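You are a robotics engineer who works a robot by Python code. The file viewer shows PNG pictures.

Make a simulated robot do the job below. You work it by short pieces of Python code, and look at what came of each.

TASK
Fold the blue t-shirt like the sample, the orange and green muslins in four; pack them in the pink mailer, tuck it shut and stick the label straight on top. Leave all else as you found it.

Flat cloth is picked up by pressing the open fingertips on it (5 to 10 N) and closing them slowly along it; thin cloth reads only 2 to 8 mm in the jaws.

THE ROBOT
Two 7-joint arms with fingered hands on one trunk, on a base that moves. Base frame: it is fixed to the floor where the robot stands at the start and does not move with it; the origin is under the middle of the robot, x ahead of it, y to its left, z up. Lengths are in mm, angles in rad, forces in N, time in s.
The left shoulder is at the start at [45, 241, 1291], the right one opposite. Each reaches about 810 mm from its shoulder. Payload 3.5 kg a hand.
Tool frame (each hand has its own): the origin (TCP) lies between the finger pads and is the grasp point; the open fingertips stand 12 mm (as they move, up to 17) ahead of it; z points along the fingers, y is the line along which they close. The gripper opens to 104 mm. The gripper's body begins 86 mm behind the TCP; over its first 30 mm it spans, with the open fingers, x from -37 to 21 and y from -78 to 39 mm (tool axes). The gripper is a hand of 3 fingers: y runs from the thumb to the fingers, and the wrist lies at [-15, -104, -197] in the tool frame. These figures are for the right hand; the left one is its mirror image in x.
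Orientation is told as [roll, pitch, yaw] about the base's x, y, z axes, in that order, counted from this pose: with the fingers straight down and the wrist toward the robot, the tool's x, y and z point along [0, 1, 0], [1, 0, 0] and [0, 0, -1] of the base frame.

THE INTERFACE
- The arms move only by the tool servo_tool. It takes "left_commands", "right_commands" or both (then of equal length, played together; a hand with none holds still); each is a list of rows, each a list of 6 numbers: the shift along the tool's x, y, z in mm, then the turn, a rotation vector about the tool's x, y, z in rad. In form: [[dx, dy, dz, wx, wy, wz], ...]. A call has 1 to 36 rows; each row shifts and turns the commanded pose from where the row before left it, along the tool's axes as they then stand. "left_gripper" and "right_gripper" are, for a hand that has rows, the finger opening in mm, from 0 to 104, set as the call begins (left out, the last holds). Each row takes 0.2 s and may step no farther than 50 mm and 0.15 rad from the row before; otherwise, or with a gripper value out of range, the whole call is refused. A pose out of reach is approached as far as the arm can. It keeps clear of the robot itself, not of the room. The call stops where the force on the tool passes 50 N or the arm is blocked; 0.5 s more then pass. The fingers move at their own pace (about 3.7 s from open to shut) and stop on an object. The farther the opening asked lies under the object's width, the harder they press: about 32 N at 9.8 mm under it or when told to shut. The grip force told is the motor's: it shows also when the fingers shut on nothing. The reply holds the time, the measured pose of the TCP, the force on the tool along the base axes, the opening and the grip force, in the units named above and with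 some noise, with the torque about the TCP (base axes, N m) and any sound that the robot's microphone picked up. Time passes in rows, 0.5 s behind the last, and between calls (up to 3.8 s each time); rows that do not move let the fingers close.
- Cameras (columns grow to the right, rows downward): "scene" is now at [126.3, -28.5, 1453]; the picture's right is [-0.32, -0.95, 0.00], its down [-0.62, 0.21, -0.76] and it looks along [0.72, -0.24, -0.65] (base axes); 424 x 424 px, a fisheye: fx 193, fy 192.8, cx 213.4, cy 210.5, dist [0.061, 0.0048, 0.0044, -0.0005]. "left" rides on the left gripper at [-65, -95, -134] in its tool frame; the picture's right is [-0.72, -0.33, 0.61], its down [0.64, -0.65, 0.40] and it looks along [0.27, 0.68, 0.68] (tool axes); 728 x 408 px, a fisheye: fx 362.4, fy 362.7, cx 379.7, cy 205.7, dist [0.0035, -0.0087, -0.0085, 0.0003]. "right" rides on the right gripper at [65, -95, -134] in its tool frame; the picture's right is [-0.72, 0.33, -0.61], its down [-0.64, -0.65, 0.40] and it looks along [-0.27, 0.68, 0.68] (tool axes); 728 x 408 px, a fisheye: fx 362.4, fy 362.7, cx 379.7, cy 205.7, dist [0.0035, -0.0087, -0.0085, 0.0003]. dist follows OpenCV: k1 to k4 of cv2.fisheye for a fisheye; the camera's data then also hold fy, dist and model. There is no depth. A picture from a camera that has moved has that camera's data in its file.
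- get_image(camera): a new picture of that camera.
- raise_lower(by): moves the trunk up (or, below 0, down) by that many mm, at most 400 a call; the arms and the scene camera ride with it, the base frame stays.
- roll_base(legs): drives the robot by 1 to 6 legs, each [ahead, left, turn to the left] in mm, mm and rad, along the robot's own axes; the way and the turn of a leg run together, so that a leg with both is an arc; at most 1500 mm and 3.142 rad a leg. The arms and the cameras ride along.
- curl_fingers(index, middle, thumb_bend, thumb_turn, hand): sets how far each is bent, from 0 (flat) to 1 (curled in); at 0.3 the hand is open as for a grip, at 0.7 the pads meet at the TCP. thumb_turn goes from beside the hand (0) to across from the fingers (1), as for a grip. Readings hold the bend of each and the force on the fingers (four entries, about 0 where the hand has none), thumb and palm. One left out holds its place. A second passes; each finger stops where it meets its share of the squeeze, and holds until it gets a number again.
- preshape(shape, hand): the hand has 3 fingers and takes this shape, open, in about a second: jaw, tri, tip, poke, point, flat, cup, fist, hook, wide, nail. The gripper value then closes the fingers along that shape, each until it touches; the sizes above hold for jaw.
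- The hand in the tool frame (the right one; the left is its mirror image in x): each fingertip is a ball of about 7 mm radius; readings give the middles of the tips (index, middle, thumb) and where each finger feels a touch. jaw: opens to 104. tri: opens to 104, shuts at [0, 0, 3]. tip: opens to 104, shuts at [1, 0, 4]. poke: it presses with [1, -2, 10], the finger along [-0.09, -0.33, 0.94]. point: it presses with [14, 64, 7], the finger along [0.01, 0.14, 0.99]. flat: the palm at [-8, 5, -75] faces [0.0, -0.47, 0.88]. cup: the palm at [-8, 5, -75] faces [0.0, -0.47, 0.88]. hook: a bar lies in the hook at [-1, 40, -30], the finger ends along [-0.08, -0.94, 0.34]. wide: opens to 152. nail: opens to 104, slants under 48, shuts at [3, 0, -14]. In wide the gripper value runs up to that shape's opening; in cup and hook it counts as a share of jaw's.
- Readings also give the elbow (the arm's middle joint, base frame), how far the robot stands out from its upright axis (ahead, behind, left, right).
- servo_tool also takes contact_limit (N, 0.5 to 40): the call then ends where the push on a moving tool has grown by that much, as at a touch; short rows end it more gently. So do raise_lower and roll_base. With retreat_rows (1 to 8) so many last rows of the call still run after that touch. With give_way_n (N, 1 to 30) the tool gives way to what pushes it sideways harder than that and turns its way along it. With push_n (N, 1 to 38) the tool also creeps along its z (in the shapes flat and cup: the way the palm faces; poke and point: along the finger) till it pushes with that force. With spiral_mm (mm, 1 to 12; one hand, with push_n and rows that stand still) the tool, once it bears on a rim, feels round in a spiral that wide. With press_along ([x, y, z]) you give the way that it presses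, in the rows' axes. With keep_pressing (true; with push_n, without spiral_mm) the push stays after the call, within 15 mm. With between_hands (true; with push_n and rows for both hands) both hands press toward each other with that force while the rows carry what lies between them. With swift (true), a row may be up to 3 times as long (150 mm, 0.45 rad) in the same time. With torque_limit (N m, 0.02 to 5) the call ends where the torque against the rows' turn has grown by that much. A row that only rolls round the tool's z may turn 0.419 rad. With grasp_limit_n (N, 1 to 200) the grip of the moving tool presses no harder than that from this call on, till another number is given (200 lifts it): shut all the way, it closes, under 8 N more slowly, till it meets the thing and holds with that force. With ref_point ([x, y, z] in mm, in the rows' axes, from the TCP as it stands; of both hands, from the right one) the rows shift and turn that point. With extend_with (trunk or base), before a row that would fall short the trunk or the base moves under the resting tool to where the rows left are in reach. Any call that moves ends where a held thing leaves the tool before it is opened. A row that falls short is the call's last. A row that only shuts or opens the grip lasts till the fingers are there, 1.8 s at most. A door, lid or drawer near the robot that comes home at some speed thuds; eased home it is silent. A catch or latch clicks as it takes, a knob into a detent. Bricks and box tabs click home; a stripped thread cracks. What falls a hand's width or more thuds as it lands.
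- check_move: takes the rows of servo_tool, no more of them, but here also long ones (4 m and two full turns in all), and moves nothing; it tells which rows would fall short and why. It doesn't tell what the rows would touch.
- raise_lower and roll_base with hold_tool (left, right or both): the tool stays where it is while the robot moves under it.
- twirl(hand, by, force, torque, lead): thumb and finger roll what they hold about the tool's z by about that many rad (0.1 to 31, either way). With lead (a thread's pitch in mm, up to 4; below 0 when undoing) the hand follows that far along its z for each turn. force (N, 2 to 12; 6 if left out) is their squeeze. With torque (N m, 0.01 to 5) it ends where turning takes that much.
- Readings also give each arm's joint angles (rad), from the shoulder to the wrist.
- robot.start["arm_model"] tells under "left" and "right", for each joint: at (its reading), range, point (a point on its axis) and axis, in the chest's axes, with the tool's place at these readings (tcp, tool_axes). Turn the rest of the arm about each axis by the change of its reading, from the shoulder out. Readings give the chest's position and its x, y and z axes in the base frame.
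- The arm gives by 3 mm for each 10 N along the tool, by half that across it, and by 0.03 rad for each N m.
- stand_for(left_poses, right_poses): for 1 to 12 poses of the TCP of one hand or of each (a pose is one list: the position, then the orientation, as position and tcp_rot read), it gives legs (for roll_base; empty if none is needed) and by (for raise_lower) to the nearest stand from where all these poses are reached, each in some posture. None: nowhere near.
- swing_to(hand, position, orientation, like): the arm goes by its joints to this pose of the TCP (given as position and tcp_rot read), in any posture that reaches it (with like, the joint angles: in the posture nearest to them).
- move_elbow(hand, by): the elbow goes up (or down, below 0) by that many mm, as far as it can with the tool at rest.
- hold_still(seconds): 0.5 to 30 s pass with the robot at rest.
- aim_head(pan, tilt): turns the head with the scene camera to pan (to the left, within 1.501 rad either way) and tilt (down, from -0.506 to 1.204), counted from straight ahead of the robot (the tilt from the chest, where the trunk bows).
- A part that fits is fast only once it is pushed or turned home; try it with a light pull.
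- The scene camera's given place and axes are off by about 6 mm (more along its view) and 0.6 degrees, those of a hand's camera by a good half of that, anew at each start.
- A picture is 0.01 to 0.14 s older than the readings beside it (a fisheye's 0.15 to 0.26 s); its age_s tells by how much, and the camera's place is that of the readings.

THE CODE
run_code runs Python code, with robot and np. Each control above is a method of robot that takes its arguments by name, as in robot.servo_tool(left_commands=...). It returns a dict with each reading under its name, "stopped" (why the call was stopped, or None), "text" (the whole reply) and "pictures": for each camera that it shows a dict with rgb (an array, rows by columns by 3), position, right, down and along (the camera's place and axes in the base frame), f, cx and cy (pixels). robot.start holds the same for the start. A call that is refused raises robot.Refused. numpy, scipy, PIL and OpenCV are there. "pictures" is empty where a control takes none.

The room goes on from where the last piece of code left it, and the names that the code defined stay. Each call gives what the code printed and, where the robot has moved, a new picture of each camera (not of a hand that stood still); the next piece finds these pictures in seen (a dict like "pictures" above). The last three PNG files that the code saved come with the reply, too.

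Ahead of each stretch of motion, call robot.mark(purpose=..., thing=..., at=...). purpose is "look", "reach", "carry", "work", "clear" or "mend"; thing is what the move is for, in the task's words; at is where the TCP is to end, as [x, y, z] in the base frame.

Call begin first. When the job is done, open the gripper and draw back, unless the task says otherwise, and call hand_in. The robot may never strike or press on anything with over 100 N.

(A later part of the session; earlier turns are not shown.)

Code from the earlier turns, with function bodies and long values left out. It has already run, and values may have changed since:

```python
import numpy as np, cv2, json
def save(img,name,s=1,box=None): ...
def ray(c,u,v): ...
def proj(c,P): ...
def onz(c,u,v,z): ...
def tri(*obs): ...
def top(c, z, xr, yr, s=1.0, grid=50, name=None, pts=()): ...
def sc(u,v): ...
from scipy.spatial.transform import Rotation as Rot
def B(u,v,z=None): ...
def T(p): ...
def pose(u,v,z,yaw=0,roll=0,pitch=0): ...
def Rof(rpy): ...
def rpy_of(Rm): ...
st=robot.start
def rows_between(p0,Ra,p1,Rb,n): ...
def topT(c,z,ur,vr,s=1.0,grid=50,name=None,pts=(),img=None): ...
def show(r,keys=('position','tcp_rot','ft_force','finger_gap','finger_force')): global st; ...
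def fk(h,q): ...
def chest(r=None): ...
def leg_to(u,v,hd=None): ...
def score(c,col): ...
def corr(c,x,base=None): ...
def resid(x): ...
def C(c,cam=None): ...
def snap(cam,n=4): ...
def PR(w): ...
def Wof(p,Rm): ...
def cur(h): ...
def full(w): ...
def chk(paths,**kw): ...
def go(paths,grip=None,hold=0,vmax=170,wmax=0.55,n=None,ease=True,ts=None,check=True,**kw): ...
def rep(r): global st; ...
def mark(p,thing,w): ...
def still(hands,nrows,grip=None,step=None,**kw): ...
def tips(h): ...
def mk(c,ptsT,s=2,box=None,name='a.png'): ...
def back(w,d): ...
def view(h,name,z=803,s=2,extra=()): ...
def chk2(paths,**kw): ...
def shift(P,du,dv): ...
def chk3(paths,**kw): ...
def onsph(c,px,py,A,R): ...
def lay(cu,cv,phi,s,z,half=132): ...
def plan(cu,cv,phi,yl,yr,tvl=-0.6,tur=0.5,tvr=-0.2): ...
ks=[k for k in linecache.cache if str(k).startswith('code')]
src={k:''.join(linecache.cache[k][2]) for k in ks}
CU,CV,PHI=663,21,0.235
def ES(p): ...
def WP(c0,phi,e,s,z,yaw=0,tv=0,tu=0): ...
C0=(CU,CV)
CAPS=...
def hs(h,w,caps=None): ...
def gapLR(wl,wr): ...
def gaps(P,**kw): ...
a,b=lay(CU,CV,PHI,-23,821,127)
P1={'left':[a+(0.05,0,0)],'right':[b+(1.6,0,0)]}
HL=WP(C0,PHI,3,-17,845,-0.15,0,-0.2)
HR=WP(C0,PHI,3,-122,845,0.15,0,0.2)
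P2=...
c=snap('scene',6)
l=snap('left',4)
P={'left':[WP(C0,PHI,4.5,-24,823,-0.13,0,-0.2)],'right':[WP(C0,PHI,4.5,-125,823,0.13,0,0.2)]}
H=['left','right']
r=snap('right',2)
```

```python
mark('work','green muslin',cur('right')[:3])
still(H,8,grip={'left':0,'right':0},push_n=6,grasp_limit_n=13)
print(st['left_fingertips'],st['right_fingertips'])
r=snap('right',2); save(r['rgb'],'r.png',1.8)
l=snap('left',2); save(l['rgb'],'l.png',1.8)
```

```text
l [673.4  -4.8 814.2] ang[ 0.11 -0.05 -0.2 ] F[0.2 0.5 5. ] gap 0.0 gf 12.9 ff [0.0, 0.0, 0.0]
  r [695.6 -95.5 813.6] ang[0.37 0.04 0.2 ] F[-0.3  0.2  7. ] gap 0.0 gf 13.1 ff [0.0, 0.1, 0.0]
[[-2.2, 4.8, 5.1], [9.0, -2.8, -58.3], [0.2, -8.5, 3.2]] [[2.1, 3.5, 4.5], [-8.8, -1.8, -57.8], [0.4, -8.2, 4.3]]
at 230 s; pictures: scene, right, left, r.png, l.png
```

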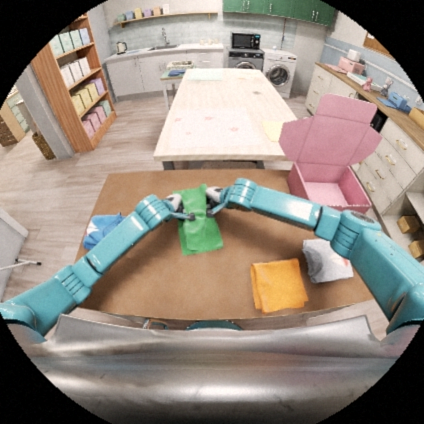

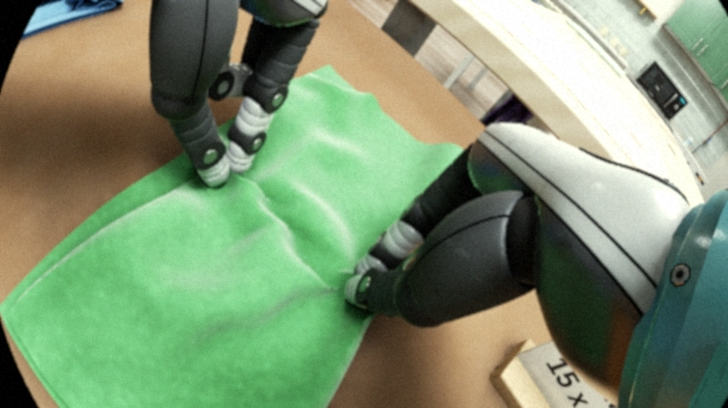

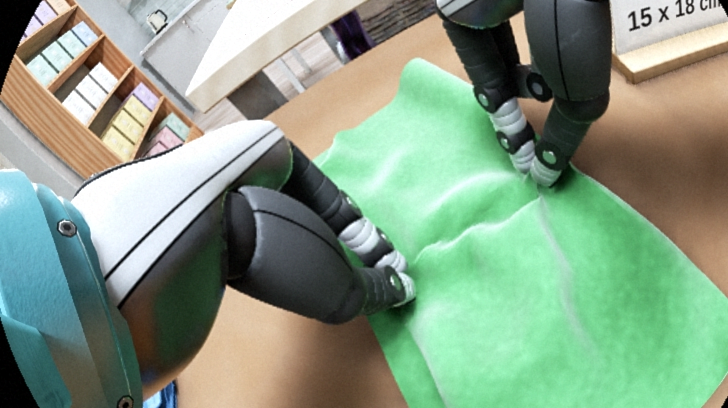

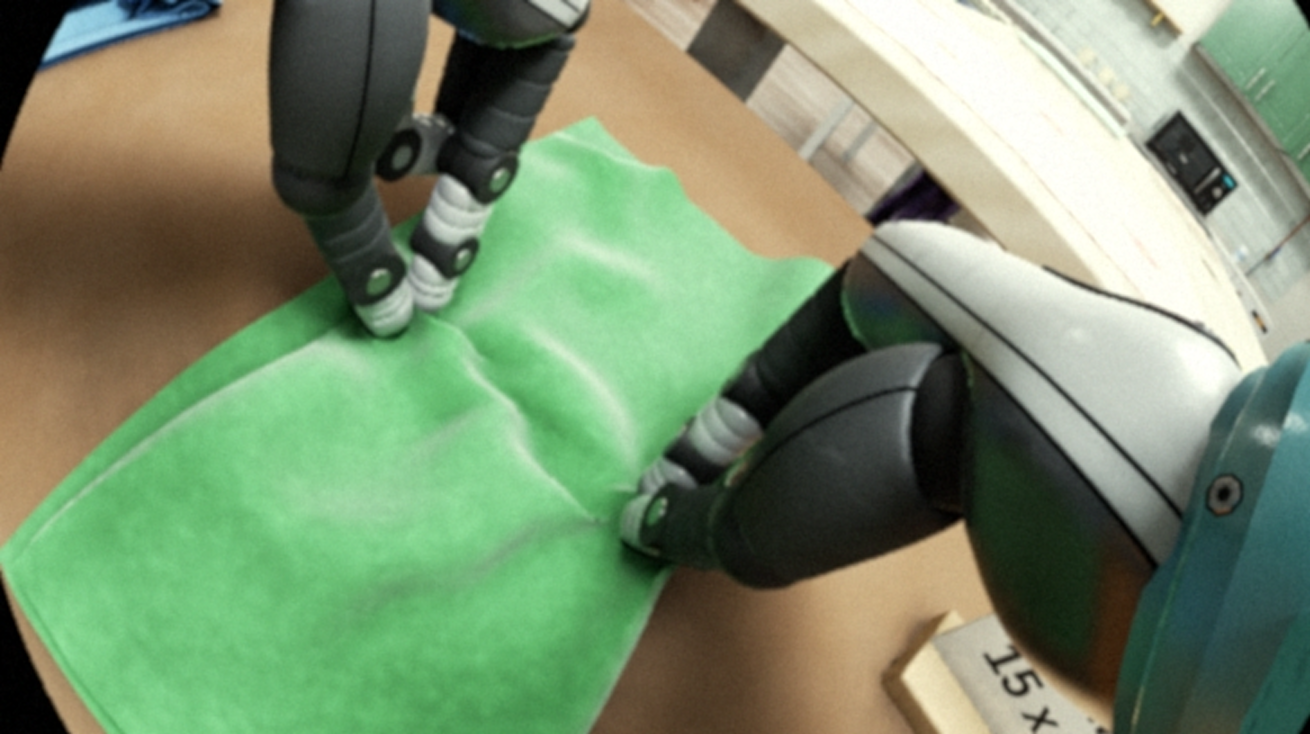

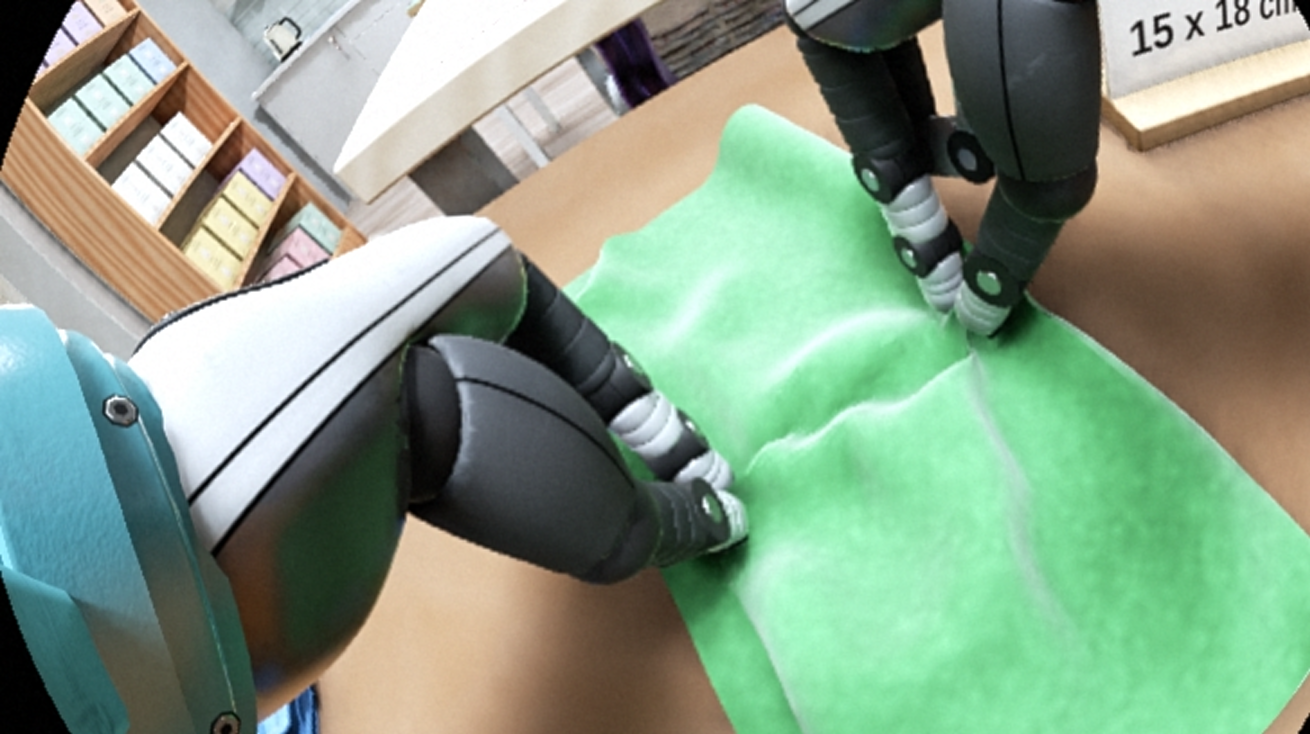

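```python
P={'left':[WP(C0,PHI,3,-26,868,-0.15,0,-0.2)],'right':[WP(C0,PHI,3,-123,868,0.15,0,0.2)]}
go(P,vmax=90)
print(st['left_fingertips'],st['right_fingertips'])
r=snap('right',2); save(r['rgb'],'r.png',1.8)
l=snap('left',2); save(l['rgb'],'l.png',1.8)
c=snap('scene',4); save(c['rgb'],'s.png',8,(150,170,250,270))
```

```text
l [672.2  -2.6 865.2] ang[ 0.09 -0.05 -0.2 ] F[-0.   1.5  0.2] gap 0.0 gf 12.4 ff [0.0, 0.1, 0.1]
  r [694.7 -98.4 865.1] ang[0.39 0.05 0.19] F[ 0.5  0.1 -0.7] gap 0.0 gf 13.1 ff [0.0, 0.1, 0.0]
[[-2.2, 4.8, 5.1], [9.0, -2.8, -58.3], [0.2, -8.5, 3.2]] [[2.1, 3.5, 4.5], [-8.8, -1.8, -57.8], [0.4, -8.2, 4.3]]
at 234 s; pictures: scene, right, left, r.png, l.png, s.png
```

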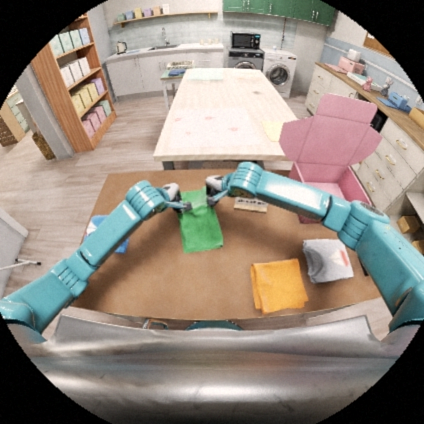

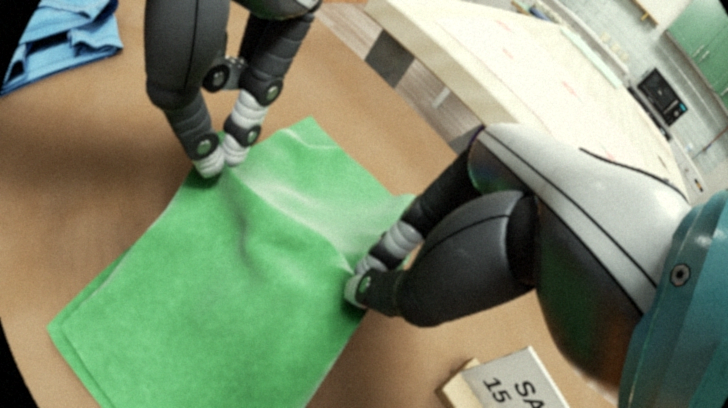

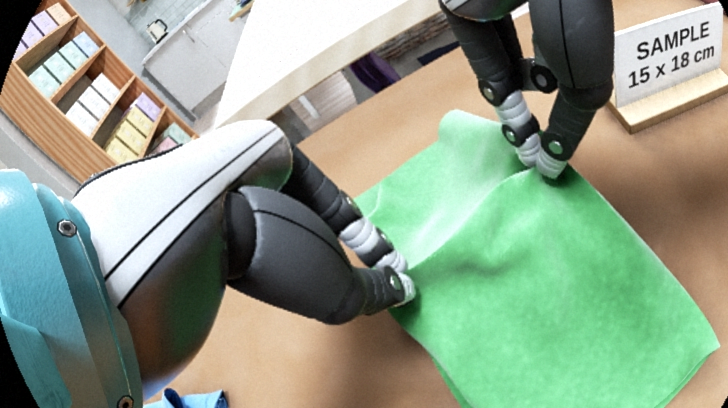

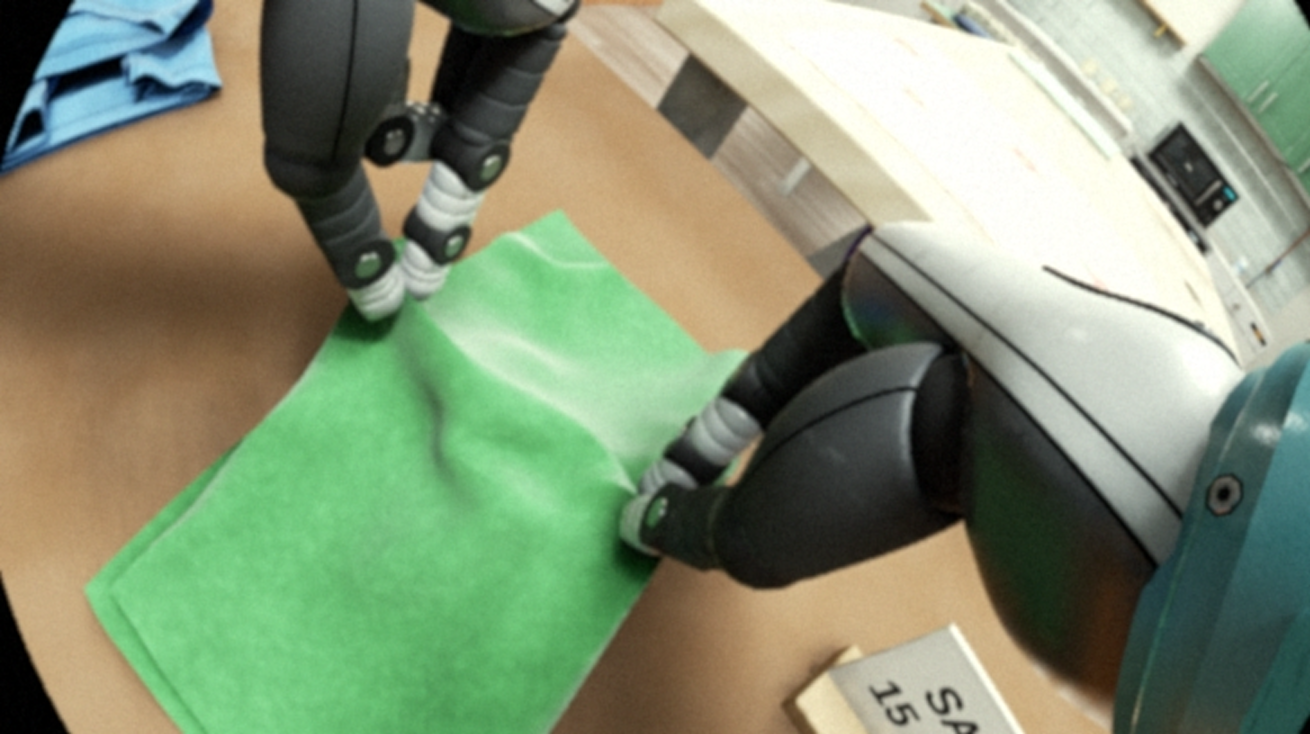

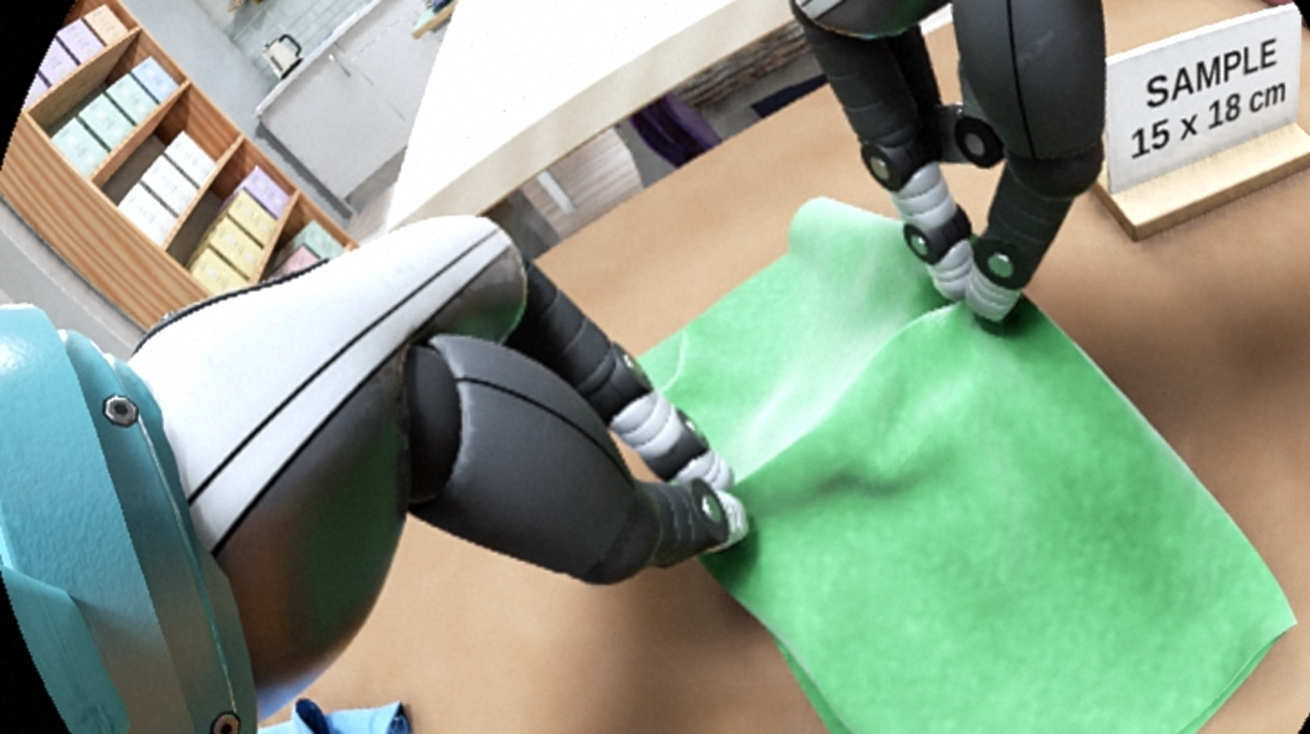

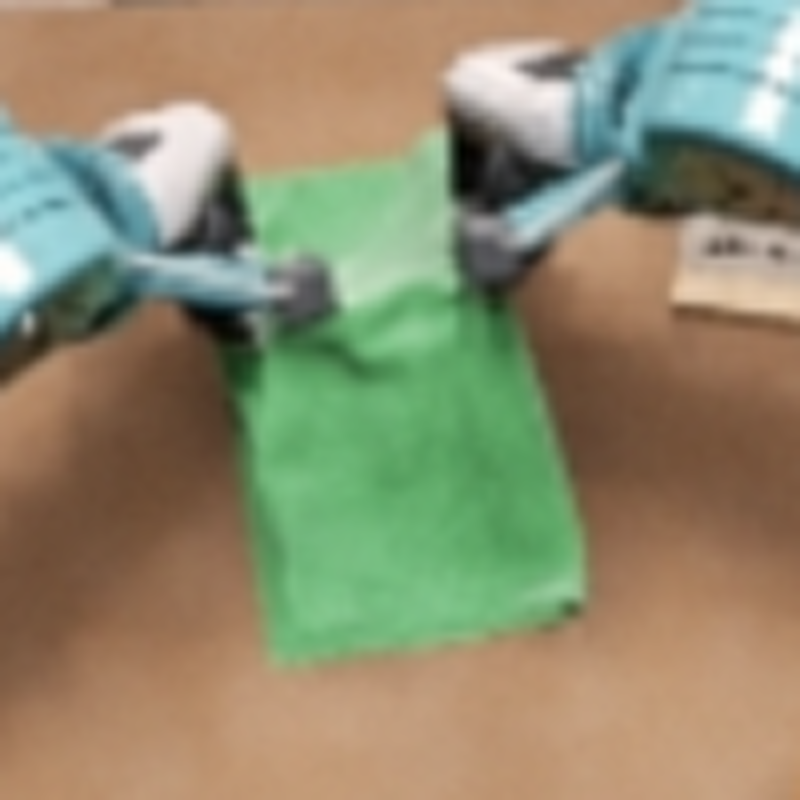

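```python
for nm,(x,y) in {'near low':(86,592),'near top':(107,590),'far low':(560,211),'far top':(510,234)}.items():
    print(nm,ES(T(onz(r,x/1.8-.5,y/1.8-.5,803))))
```

```text
near low [-125.5   -9.8  803. ]
near top [-118.9  -14.6  803. ]
far low [138.2 -13.4 803. ]
far top [103.6  -8.8 803. ]
at 234 s; pictures: none, as the robot has not moved
```

```python
r=snap('right',8); l=snap('left',8)
save(r['rgb'],'r.png',5,(30,130,250,370))
save(l['rgb'],'l.png',6,(360,260,510,408))
for z in (802,810,820,830):
    print(z,'R',ES(T(onz(r,243/1.8-.5,437/1.8-.5,z))),ES(T(onz(r,165/1.8-.5,515/1.8-.5,z))),'L',ES(T(onz(l,778/1.8-.5,642/1.8-.5,z))),ES(T(onz(l,830/1.8-.5,730/1.8-.5,z))))
print(ES(T(l['position'])),ES(T(r['position'])))
```

```text
802 R [-48.   -8.6 802. ] [-86.7 -10.5 802. ] L [-20.1 -10.1 802. ] [-55.6  -8.4 802. ]
810 R [-50.1 -12.2 810. ] [-87.3 -14.  810. ] L [-23.3 -11.5 810. ] [-57.4  -9.9 810. ]
820 R [-52.7 -16.7 820. ] [-88.  -18.5 820. ] L [-27.4 -13.3 820. ] [-59.7 -11.8 820. ]
830 R [-55.4 -21.3 830. ] [-88.8 -22.9 830. ] L [-31.4 -15.1 830. ] [-62.  -13.7 830. ]
[-102.2  -46.9 1005.4] [-101.9 -101.6 1007.4]
at 240 s; pictures: r.png, l.png
```

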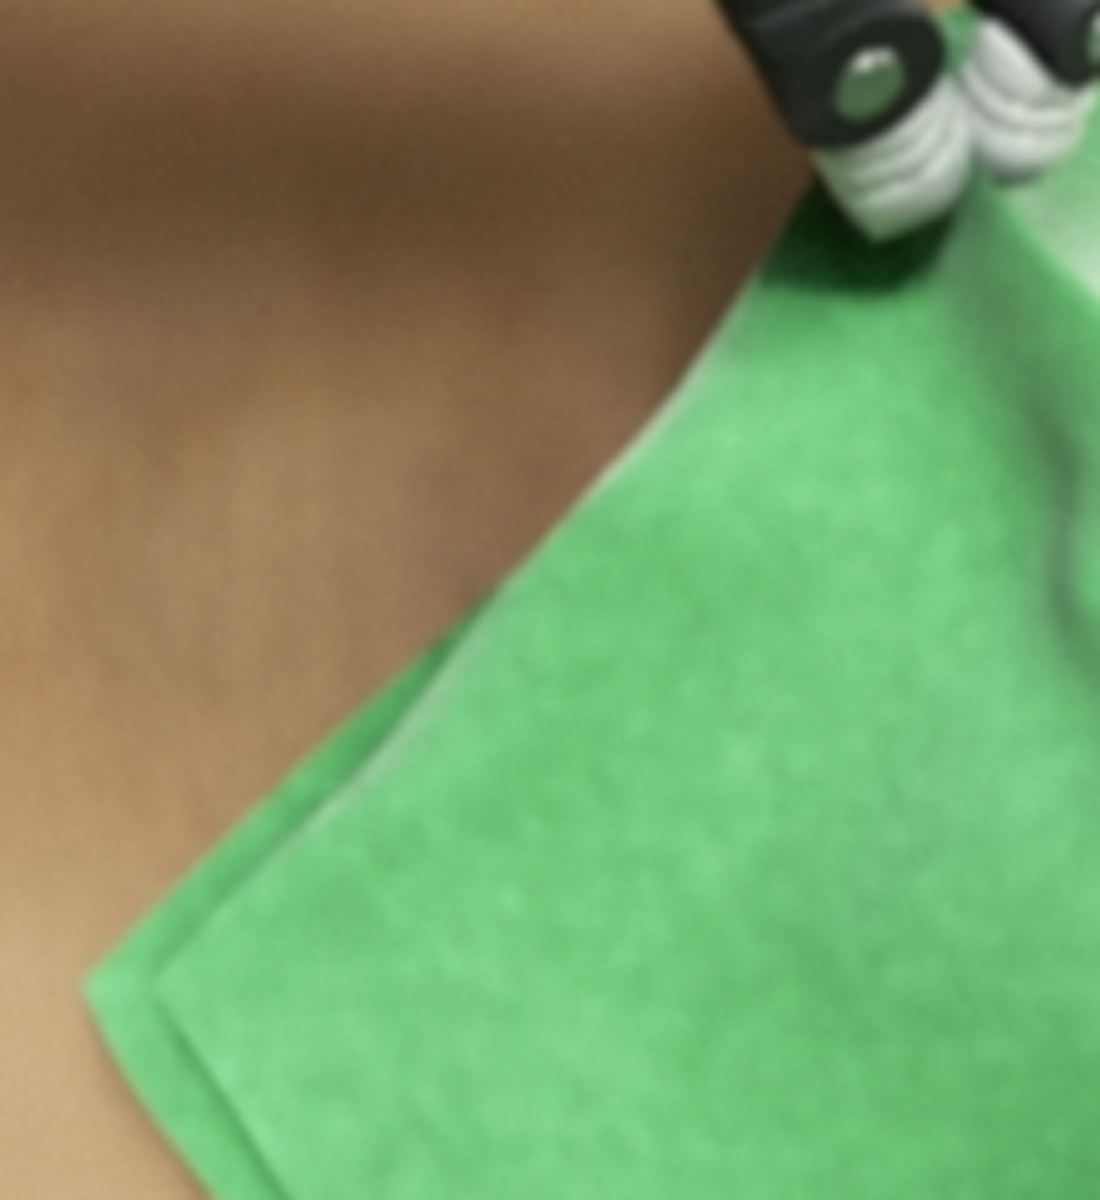

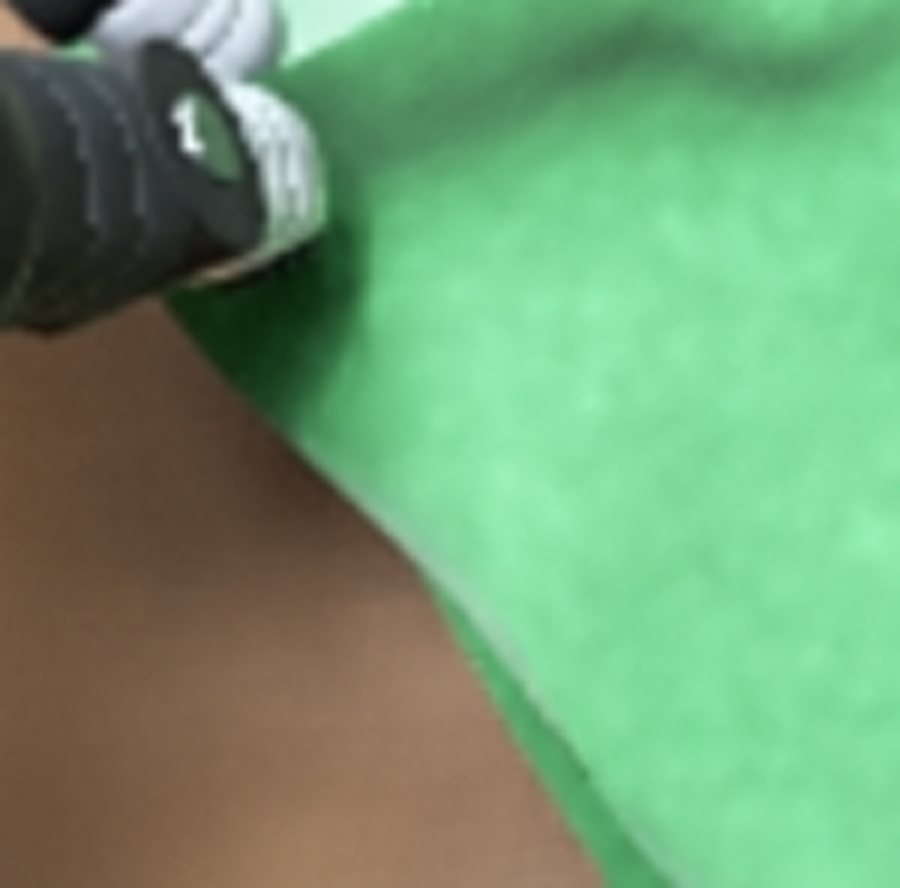

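```python
for k in ks:
    s=src[k]
    if 'push_n' in s and ('grasp_limit_n' in s):
        print('#####',k); print(s[:900])
```

```text
##### code27

r=still(['left','right'],7,step={'right':[[0,1.5,2,0,0,0]]*2,'left':[[0,0,2,0,0,0]]*2},push_n=6)
r=still(['left','right'],7,grip={'left':0,'right':0},step={'right':[[0,2.5,0,0,0,0]]*4},push_n=6,grasp_limit_n=15)
print(st['left_fingertips'],st['right_fingertips'])
mark('work','blue t-shirt',(455,235,880))
r=go({'left':[(428,235,842,-1.1,0,0),(458,235,880,-1.1,0.1,0)],'right':[(485,28,830,PI/2,-.3),(500,28,848,PI/2,0)]},vmax=90)
s=snap('scene'); a=topT(s,805,(340,800),(-100,400),2,name='a.png')
save(snap('right',2)['rgb'],'b.png',2); save(snap('left',2)['rgb'],'c.png',2)

##### code34

r=still(['left','right'],7,step={'right':[[-0.5,-1.2,2,0,0,0]]*2,'left':[[0,0,2,0,0,0]]*2},push_n=6)
r=still(['left','right'],6,grip={'left':0,'right':0},push_n=6,grasp_limit_n=20)
print(st['left_fingertips'],st['right_fingertips'])
mark('work','blue t-shirt',(682,335,870))
r=go({'left':[(684,318,835,-PI/2),(682,335,872,-PI/2)],'right':[(568,330,835,PI/2),(566,345,872,PI/2)]},vmax=90)
save(snap('right',2)['rgb'],'b.png',2); save(snap('left',2)['rgb'],'c.png',2)

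##### code36

gl=(682,305,814,-PI/2,0,0); gr=(572,318,814,PI/2,0,0)
mark('mend','blue t-shirt',gl)
r=go({'left':[back(gl,28),back(gl,9)],'right':[back(gr,28),back(gr,9)]},grip={'left':29,'right':29},vmax=80)
r=still(['left','right'],6,step={'right':[[0,0,2,0,0,0]],'left':[[0,0,2,0,0,0]]},push_n=7)
r=still(['left','right'],8,grip={'left':0,'right':0},push_n=7,grasp_limit_n=14)
print(st['left_fingertips'],st['right_fingertips'])
save(snap('right',2)['rgb'],'b.png',2); save(snap('left',2)['rgb'],'c.png',2)

##### code47

r=still(['left','right'],6,step={'right':[[0,-2,2,0,0,0]],'left':[[0,2,2,0,0,0]]},push_n=6)
r=still(['left','right'],6,grip={'left':0,'right':0},step={'right':[[0,-3.3,0,0,0,0]]*3,'left':[[0,3.3,0,0,0,0]]*3},push_n=6,grasp_limit_n=13)
print(st['left_fingertips'],st['right_fingertips'])
mark('work','orange muslin',(657,-135,880))
r=go({'left':[(657,-100,840,-1.25),(657,-135,882,-1.25)],'right':[(375,-108,840,PI/2),(376,-141,882,PI/2)]},vmax=110)
s=snap('scene'); a=topT(s,803,(320,750),(-450,0),2,name='a.png')

##### code55

r=still(['left','right'],6,step={'right':[[2,-1,3,0,0,0]],'left':[[0,0,3,0,0,0]]},push_n=6)
r=still(['left','right'],6,grip={'left':0,'right':0},step={'right':[[0,-3,0,0,0,0]]*3,'left':[[0,-3,0,0,0,0]]*3},push_n=6,grasp_limit_n=13)
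print(st['left_fingertips'],st['right_fingertips'])
mark('work','orange muslin',(600,-226,878))
r=go({'left':[(630,-224,838,-.4),(598,-227,880,-.4,-.1)],'right':[(626,-339,838,.4),(596,-342,880,.4,-.1)]},vmax=110)
save(snap('left',2)['rgb'],'b.png',2); save(snap('right',2)['rgb'],'c.png',2)

##### code57

gr=(632,-326,813,.4,0,0)
r=go({'right':[back(gr,7)]},n=3)
r=still(['right'],5,step={'right':[[0,0,3,0,0,0]]},push_n=7)
r=still(['right'],8,grip={'right':0},step={'right':[[0,-2.5,0,0,0,0]]*4},push_n=7,grasp_limit_n=13)
print(st['left_fingertips'],st['right_fingertips'])
save(snap('left',2)['rgb'],'b.png',2); save(snap('right',2)['rgb'],'c.png',2)

##### code67

gl=(845,-20,812.5,0,0,0)
mark('reach','green muslin',gl)
r=go({'left':[back(gl,10)]},vmax=90)
r=still(['left'],6,step={'left':[[0,0,3,0,0,0]]},push_n=6)
r=still(['left'],7,grip={'left':0},push_n=6,grasp_limit_n=13)
print(st['left_fingertips'])
save(snap('left',2)['rgb'],'b.png',2)
at 240 s; pictures: none, as the robot has not moved
```

```python
mark('mend','green muslin',WP(C0,PHI,4,-125,814)[:3])
P={'left':[WP(C0,PHI,4,-26,825,-0.15,0,-0.2)],'right':[WP(C0,PHI,4,-124,825,0.15,0,0.2)]}
go(P,vmax=90)
still(H,8,grip={'left':56,'right':56})
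print([ES(t) for t in tips('left')[[0,2]]],[ES(t) for t in tips('right')[[0,2]]])
r=snap('right',3); save(r['rgb'],'r.png',1.8)
l=snap('left',3); save(l['rgb'],'l.png',1.8)
topT(r,805,(500,880),(-180,100),2.5,grid=50,name='tr.png')
```

```text
l [672.2  -3.  824.4] ang[ 0.09 -0.05 -0.19] F[-0.2  0.9  1.7] gap 0.0 gf 13.3 ff [0.0, 0.1, 0.0]
  r [695.8 -98.7 824.2] ang[0.39 0.05 0.19] F[0.4 0.1 0. ] gap 0.0 gf 12.4 ff [0.0, 0.1, 0.0]
  l [672.   -3.  824.4] ang[ 0.09 -0.04 -0.19] F[-0.1  0.8  1. ] gap 55.9 gf 0.1 ff [0.0, 0.1, 0.1]
  r [695.9 -98.8 824.4] ang[0.39 0.05 0.19] F[0.5 0.2 0. ] gap 55.5 gf 0.0 ff [0.0, 0.1, 0.0]
[array([ 37.5, -31.3, 821.1]), array([-32.9, -21.4, 820.3])] [array([  38.6, -117.6,  821.1]), array([ -32.4, -129.3,  821.1])]
at 244 s; pictures: scene, right, left, r.png, l.png, tr.png
```

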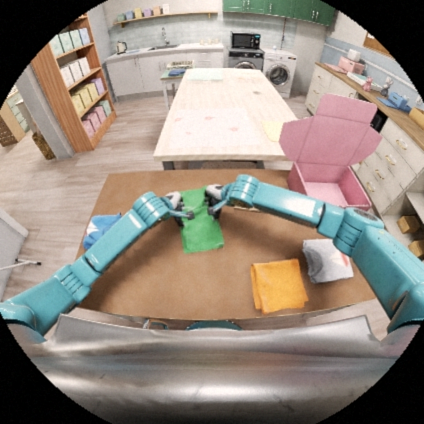

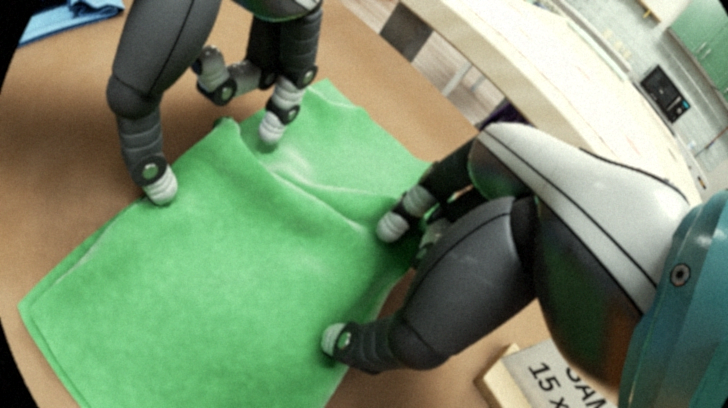

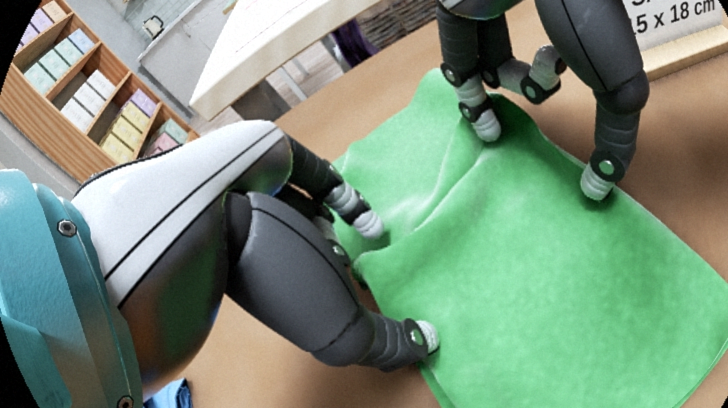

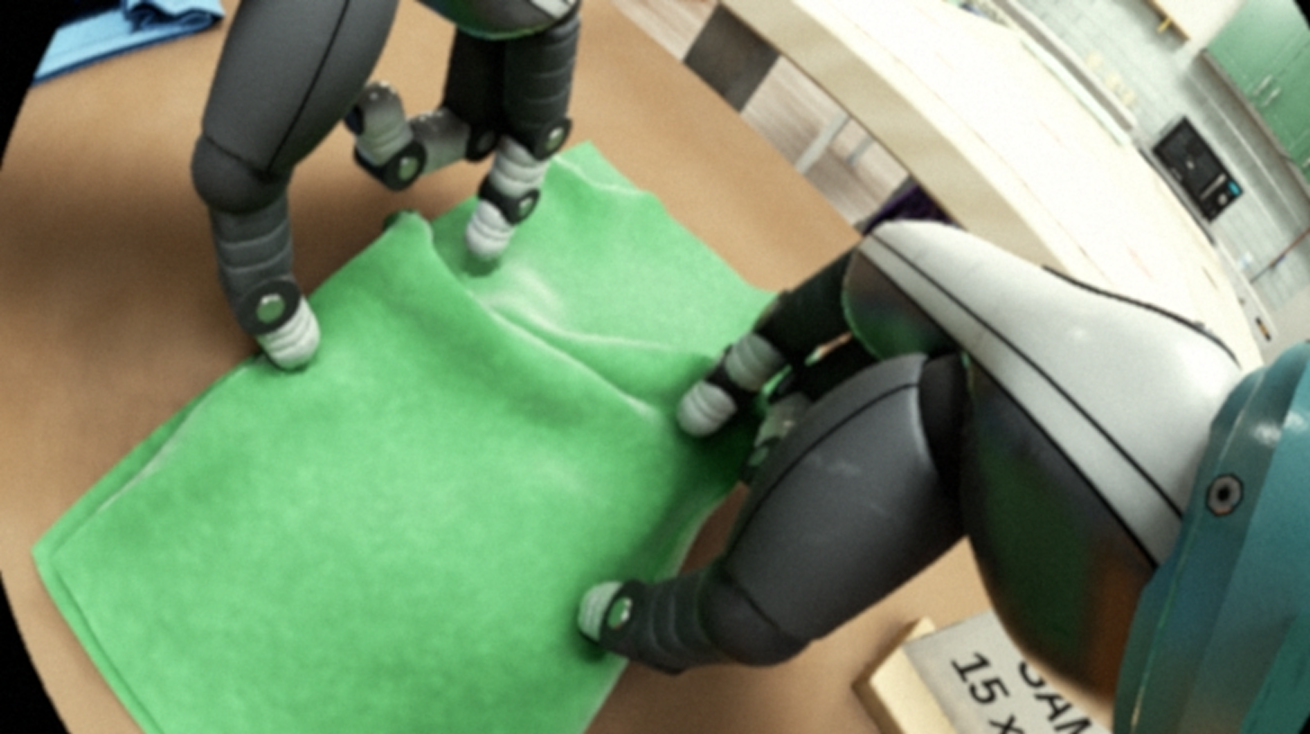

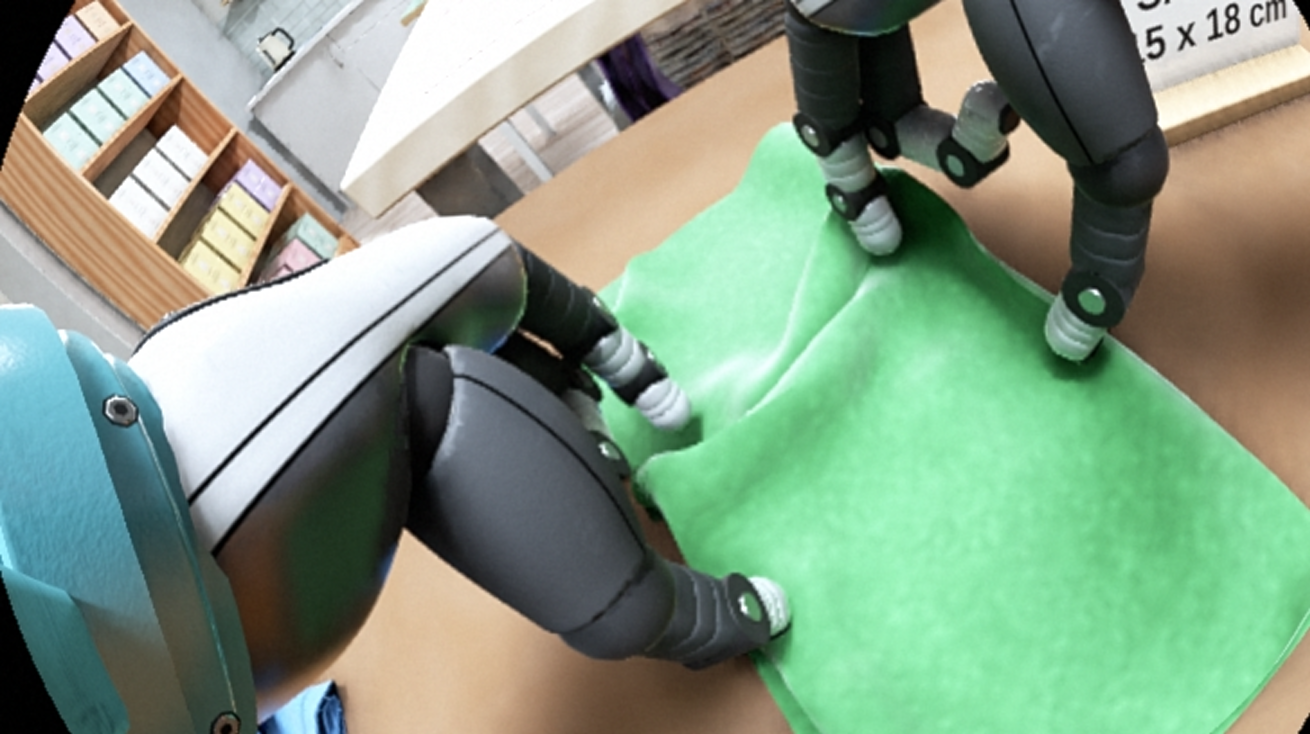

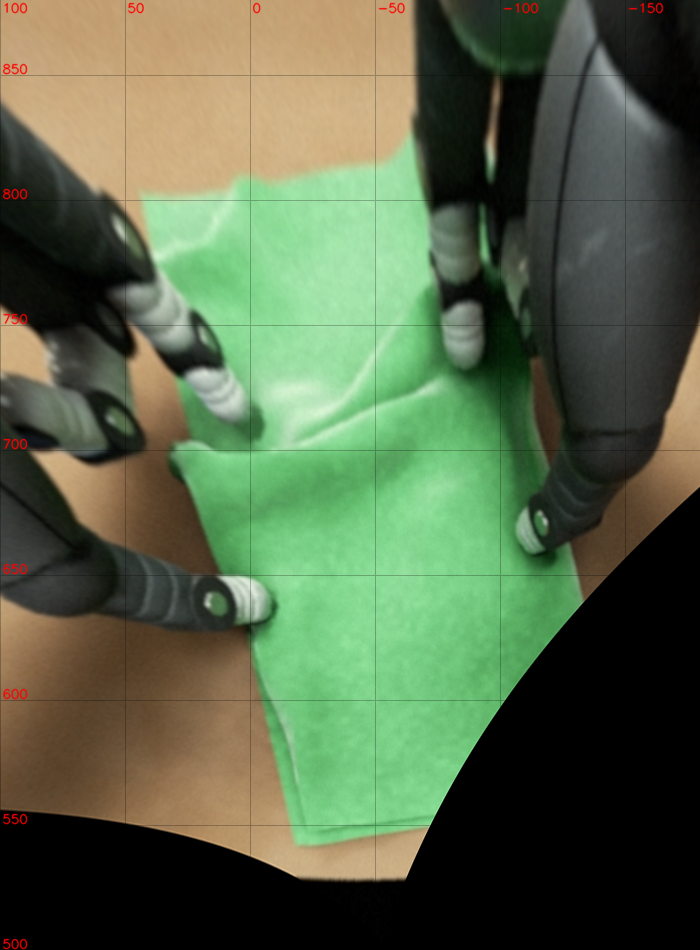

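```python
save(r['rgb'],'r0.png',8,(280,60,400,150))
P={'left':[WP(C0,PHI,6,-27,819,-0.12,0,-0.2)],'right':[WP(C0,PHI,7,-123,819,0.15,0,0.2)]}
print(gaps(P))
go(P,vmax=60)
still(H,5,step={h:[[0,0,3,0,0,0]] for h in H},push_n=8)
print([ES(t) for t in tips('left')[[0,2]]],[ES(t) for t in tips('right')[[0,2]]])
r=snap('right',2); save(r['rgb'],'r1.png',1.6)
still(H,12,grip={'left':0,'right':0},push_n=8,grasp_limit_n=13)
print(st['left_fingertips'],st['right_fingertips'])
r=snap('right',3); save(r['rgb'],'r.png',1.8)
```

```text
[7, 5, 4, 3]
  l [675.4  -4.  818.4] ang[ 0.12 -0.05 -0.19] F[-0.1  1.3  1.1] gap 55.9 gf 0.1 ff [0.0, 0.0, 0.0]
  r [698.5 -97.3 818.6] ang[0.39 0.05 0.2 ] F[0.4 0.  0. ] gap 55.5 gf 0.0 ff [0.0, 0.0, 0.1]
  l [675.4  -5.3 814.1] ang[ 0.12 -0.04 -0.2 ] F[0.1 2.4 7.7] gap 55.9 gf 0.1 ff [0.0, 0.0, 0.1]
  r [698.3 -95.2 813.9] ang[0.39 0.05 0.19] F[-0.2 -2.   9.2] gap 55.5 gf 5.1 ff [0.0, 0.0, 0.1]
[array([ 40.4, -33.5, 810.7]), array([-30.2, -25.4, 810.1])] [array([  40.6, -115.3,  811. ]), array([ -28.7, -126.7,  809.4])]
  l [675.6  -7.5 814.2] ang[ 0.12 -0.05 -0.2 ] F[-1.4 -0.2  8.4] gap 0.0 gf 13.2 ff [0.0, 0.0, 0.0]
  r [698.1 -93.3 812.1] ang[0.39 0.04 0.2 ] F[-1.2 -0.2  8.3] gap 8.7 gf 12.5 ff [0.0, 0.0, 0.0]
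[[-2.2, -0.5, 2.6], [8.9, -2.2, -58.7], [1.3, -14.5, 2.7]] [[1.3, 7.3, 3.0], [-7.5, -3.3, -57.8], [1.2, -9.5, 1.6]]
at 252 s; pictures: scene, right, left, r0.png, r1.png, r.png
```

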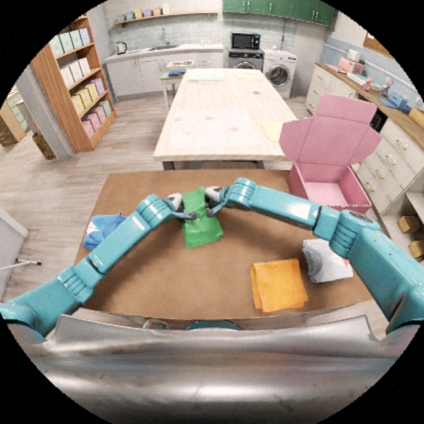

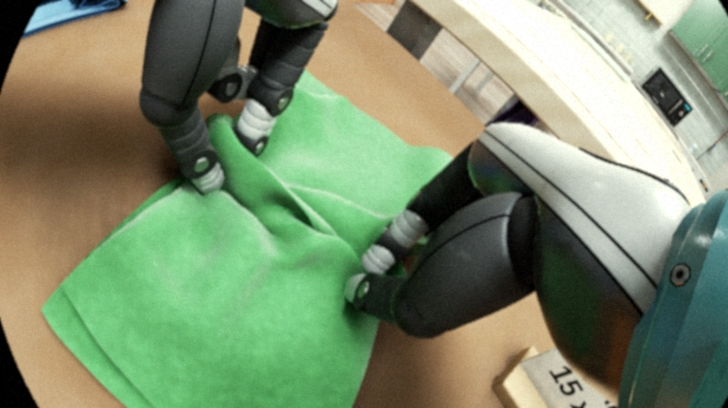

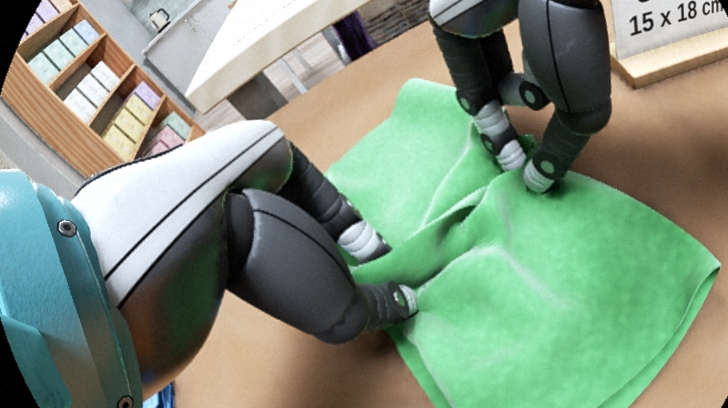

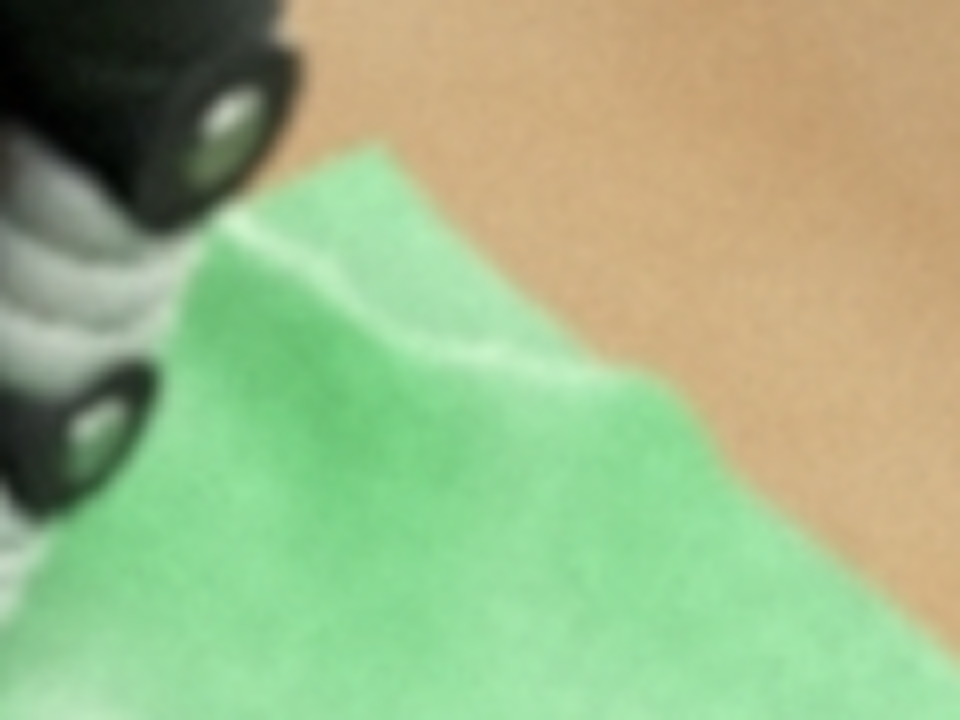

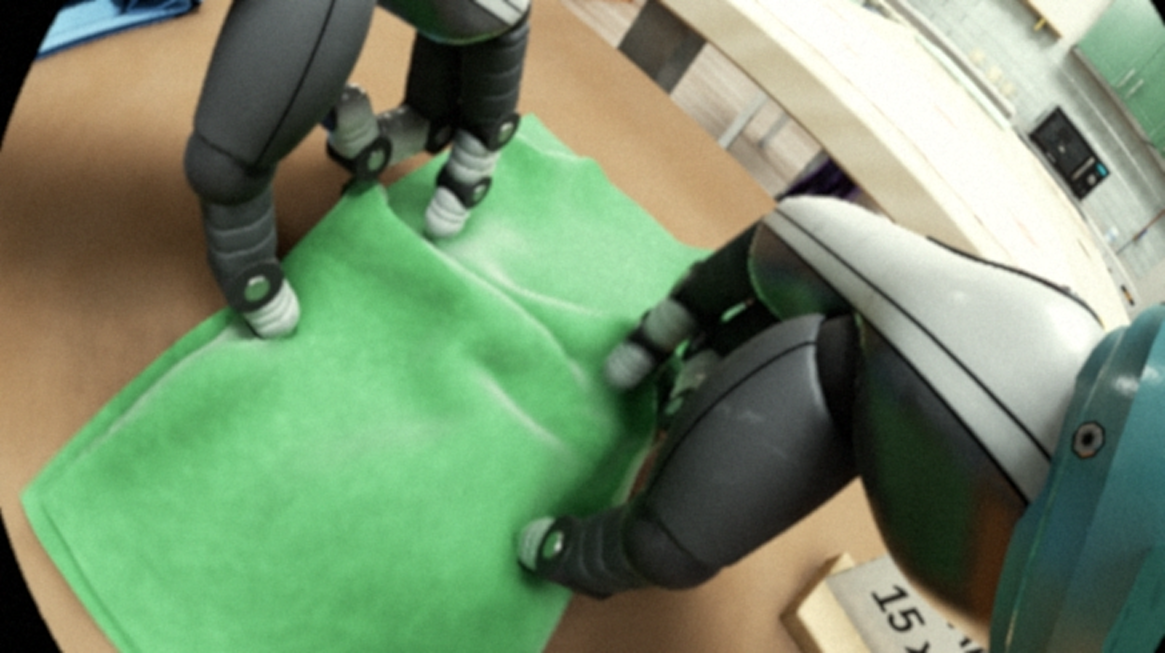

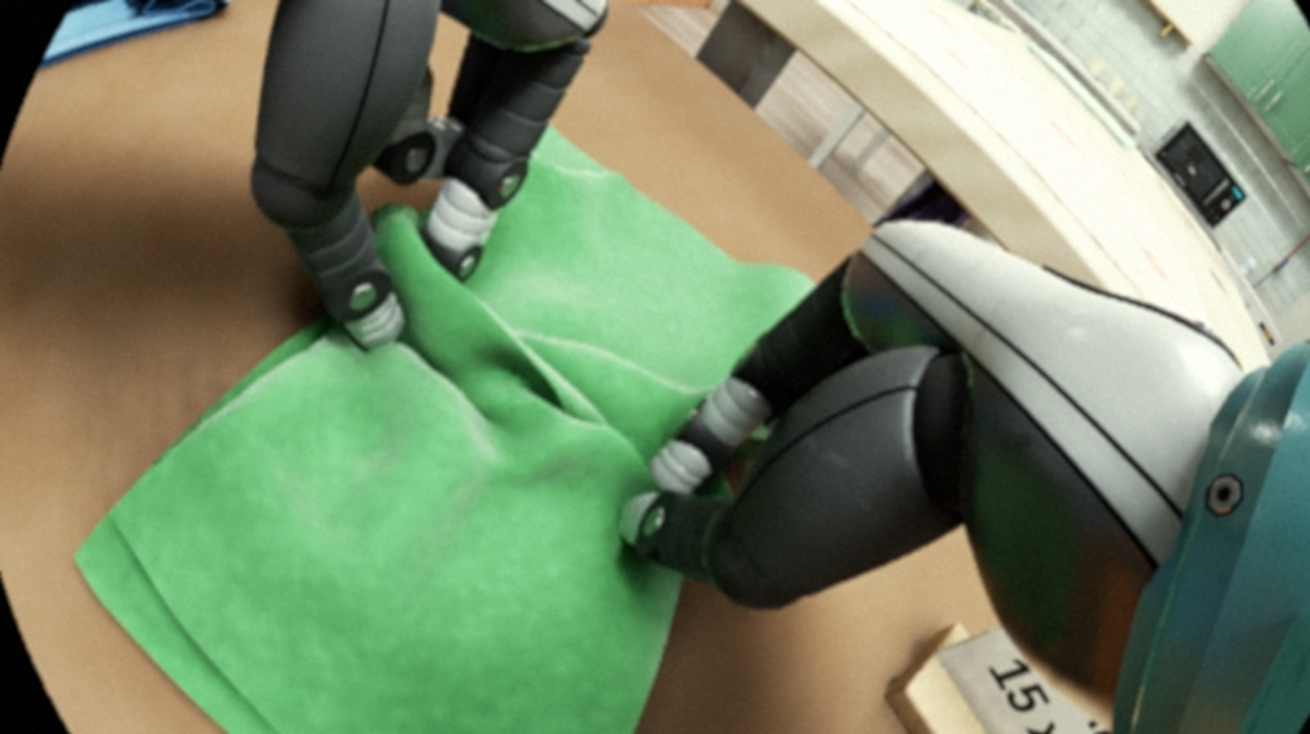

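```python
mark('work','green muslin',WP(C0,PHI,3,-122,875)[:3])
P={'left':[WP(C0,PHI,6,-27,876,-0.17,0,-0.2)],'right':[WP(C0,PHI,4,-122,876,0.17,0,0.2)]}
go(P,vmax=90)
print(st['left_fingertips'],st['right_fingertips'])
r=snap('right',3); save(r['rgb'],'r.png',1.8)
l=snap('left',3); save(l['rgb'],'l.png',1.8)
c=snap('scene',4); save(c['rgb'],'s.png',8,(150,170,250,270))
```

```text
l [675.2  -2.4 871.6] ang[ 0.07 -0.04 -0.19] F[-0.1  0.8  0.7] gap 0.0 gf 13.3 ff [0.1, 0.0, 0.0]
  r [695.8 -98.1 872.1] ang[0.41 0.05 0.19] F[ 0.3  0.8 -0.5] gap 7.2 gf 13.5 ff [0.0, 0.1, 0.0]
[[-1.7, -0.9, 2.9], [8.9, -2.2, -58.7], [1.3, -14.5, 2.7]] [[0.8, 6.6, 3.2], [-7.5, -3.3, -57.8], [1.2, -9.5, 1.6]]
at 256 s; pictures: scene, right, left, r.png, l.png, s.png
```

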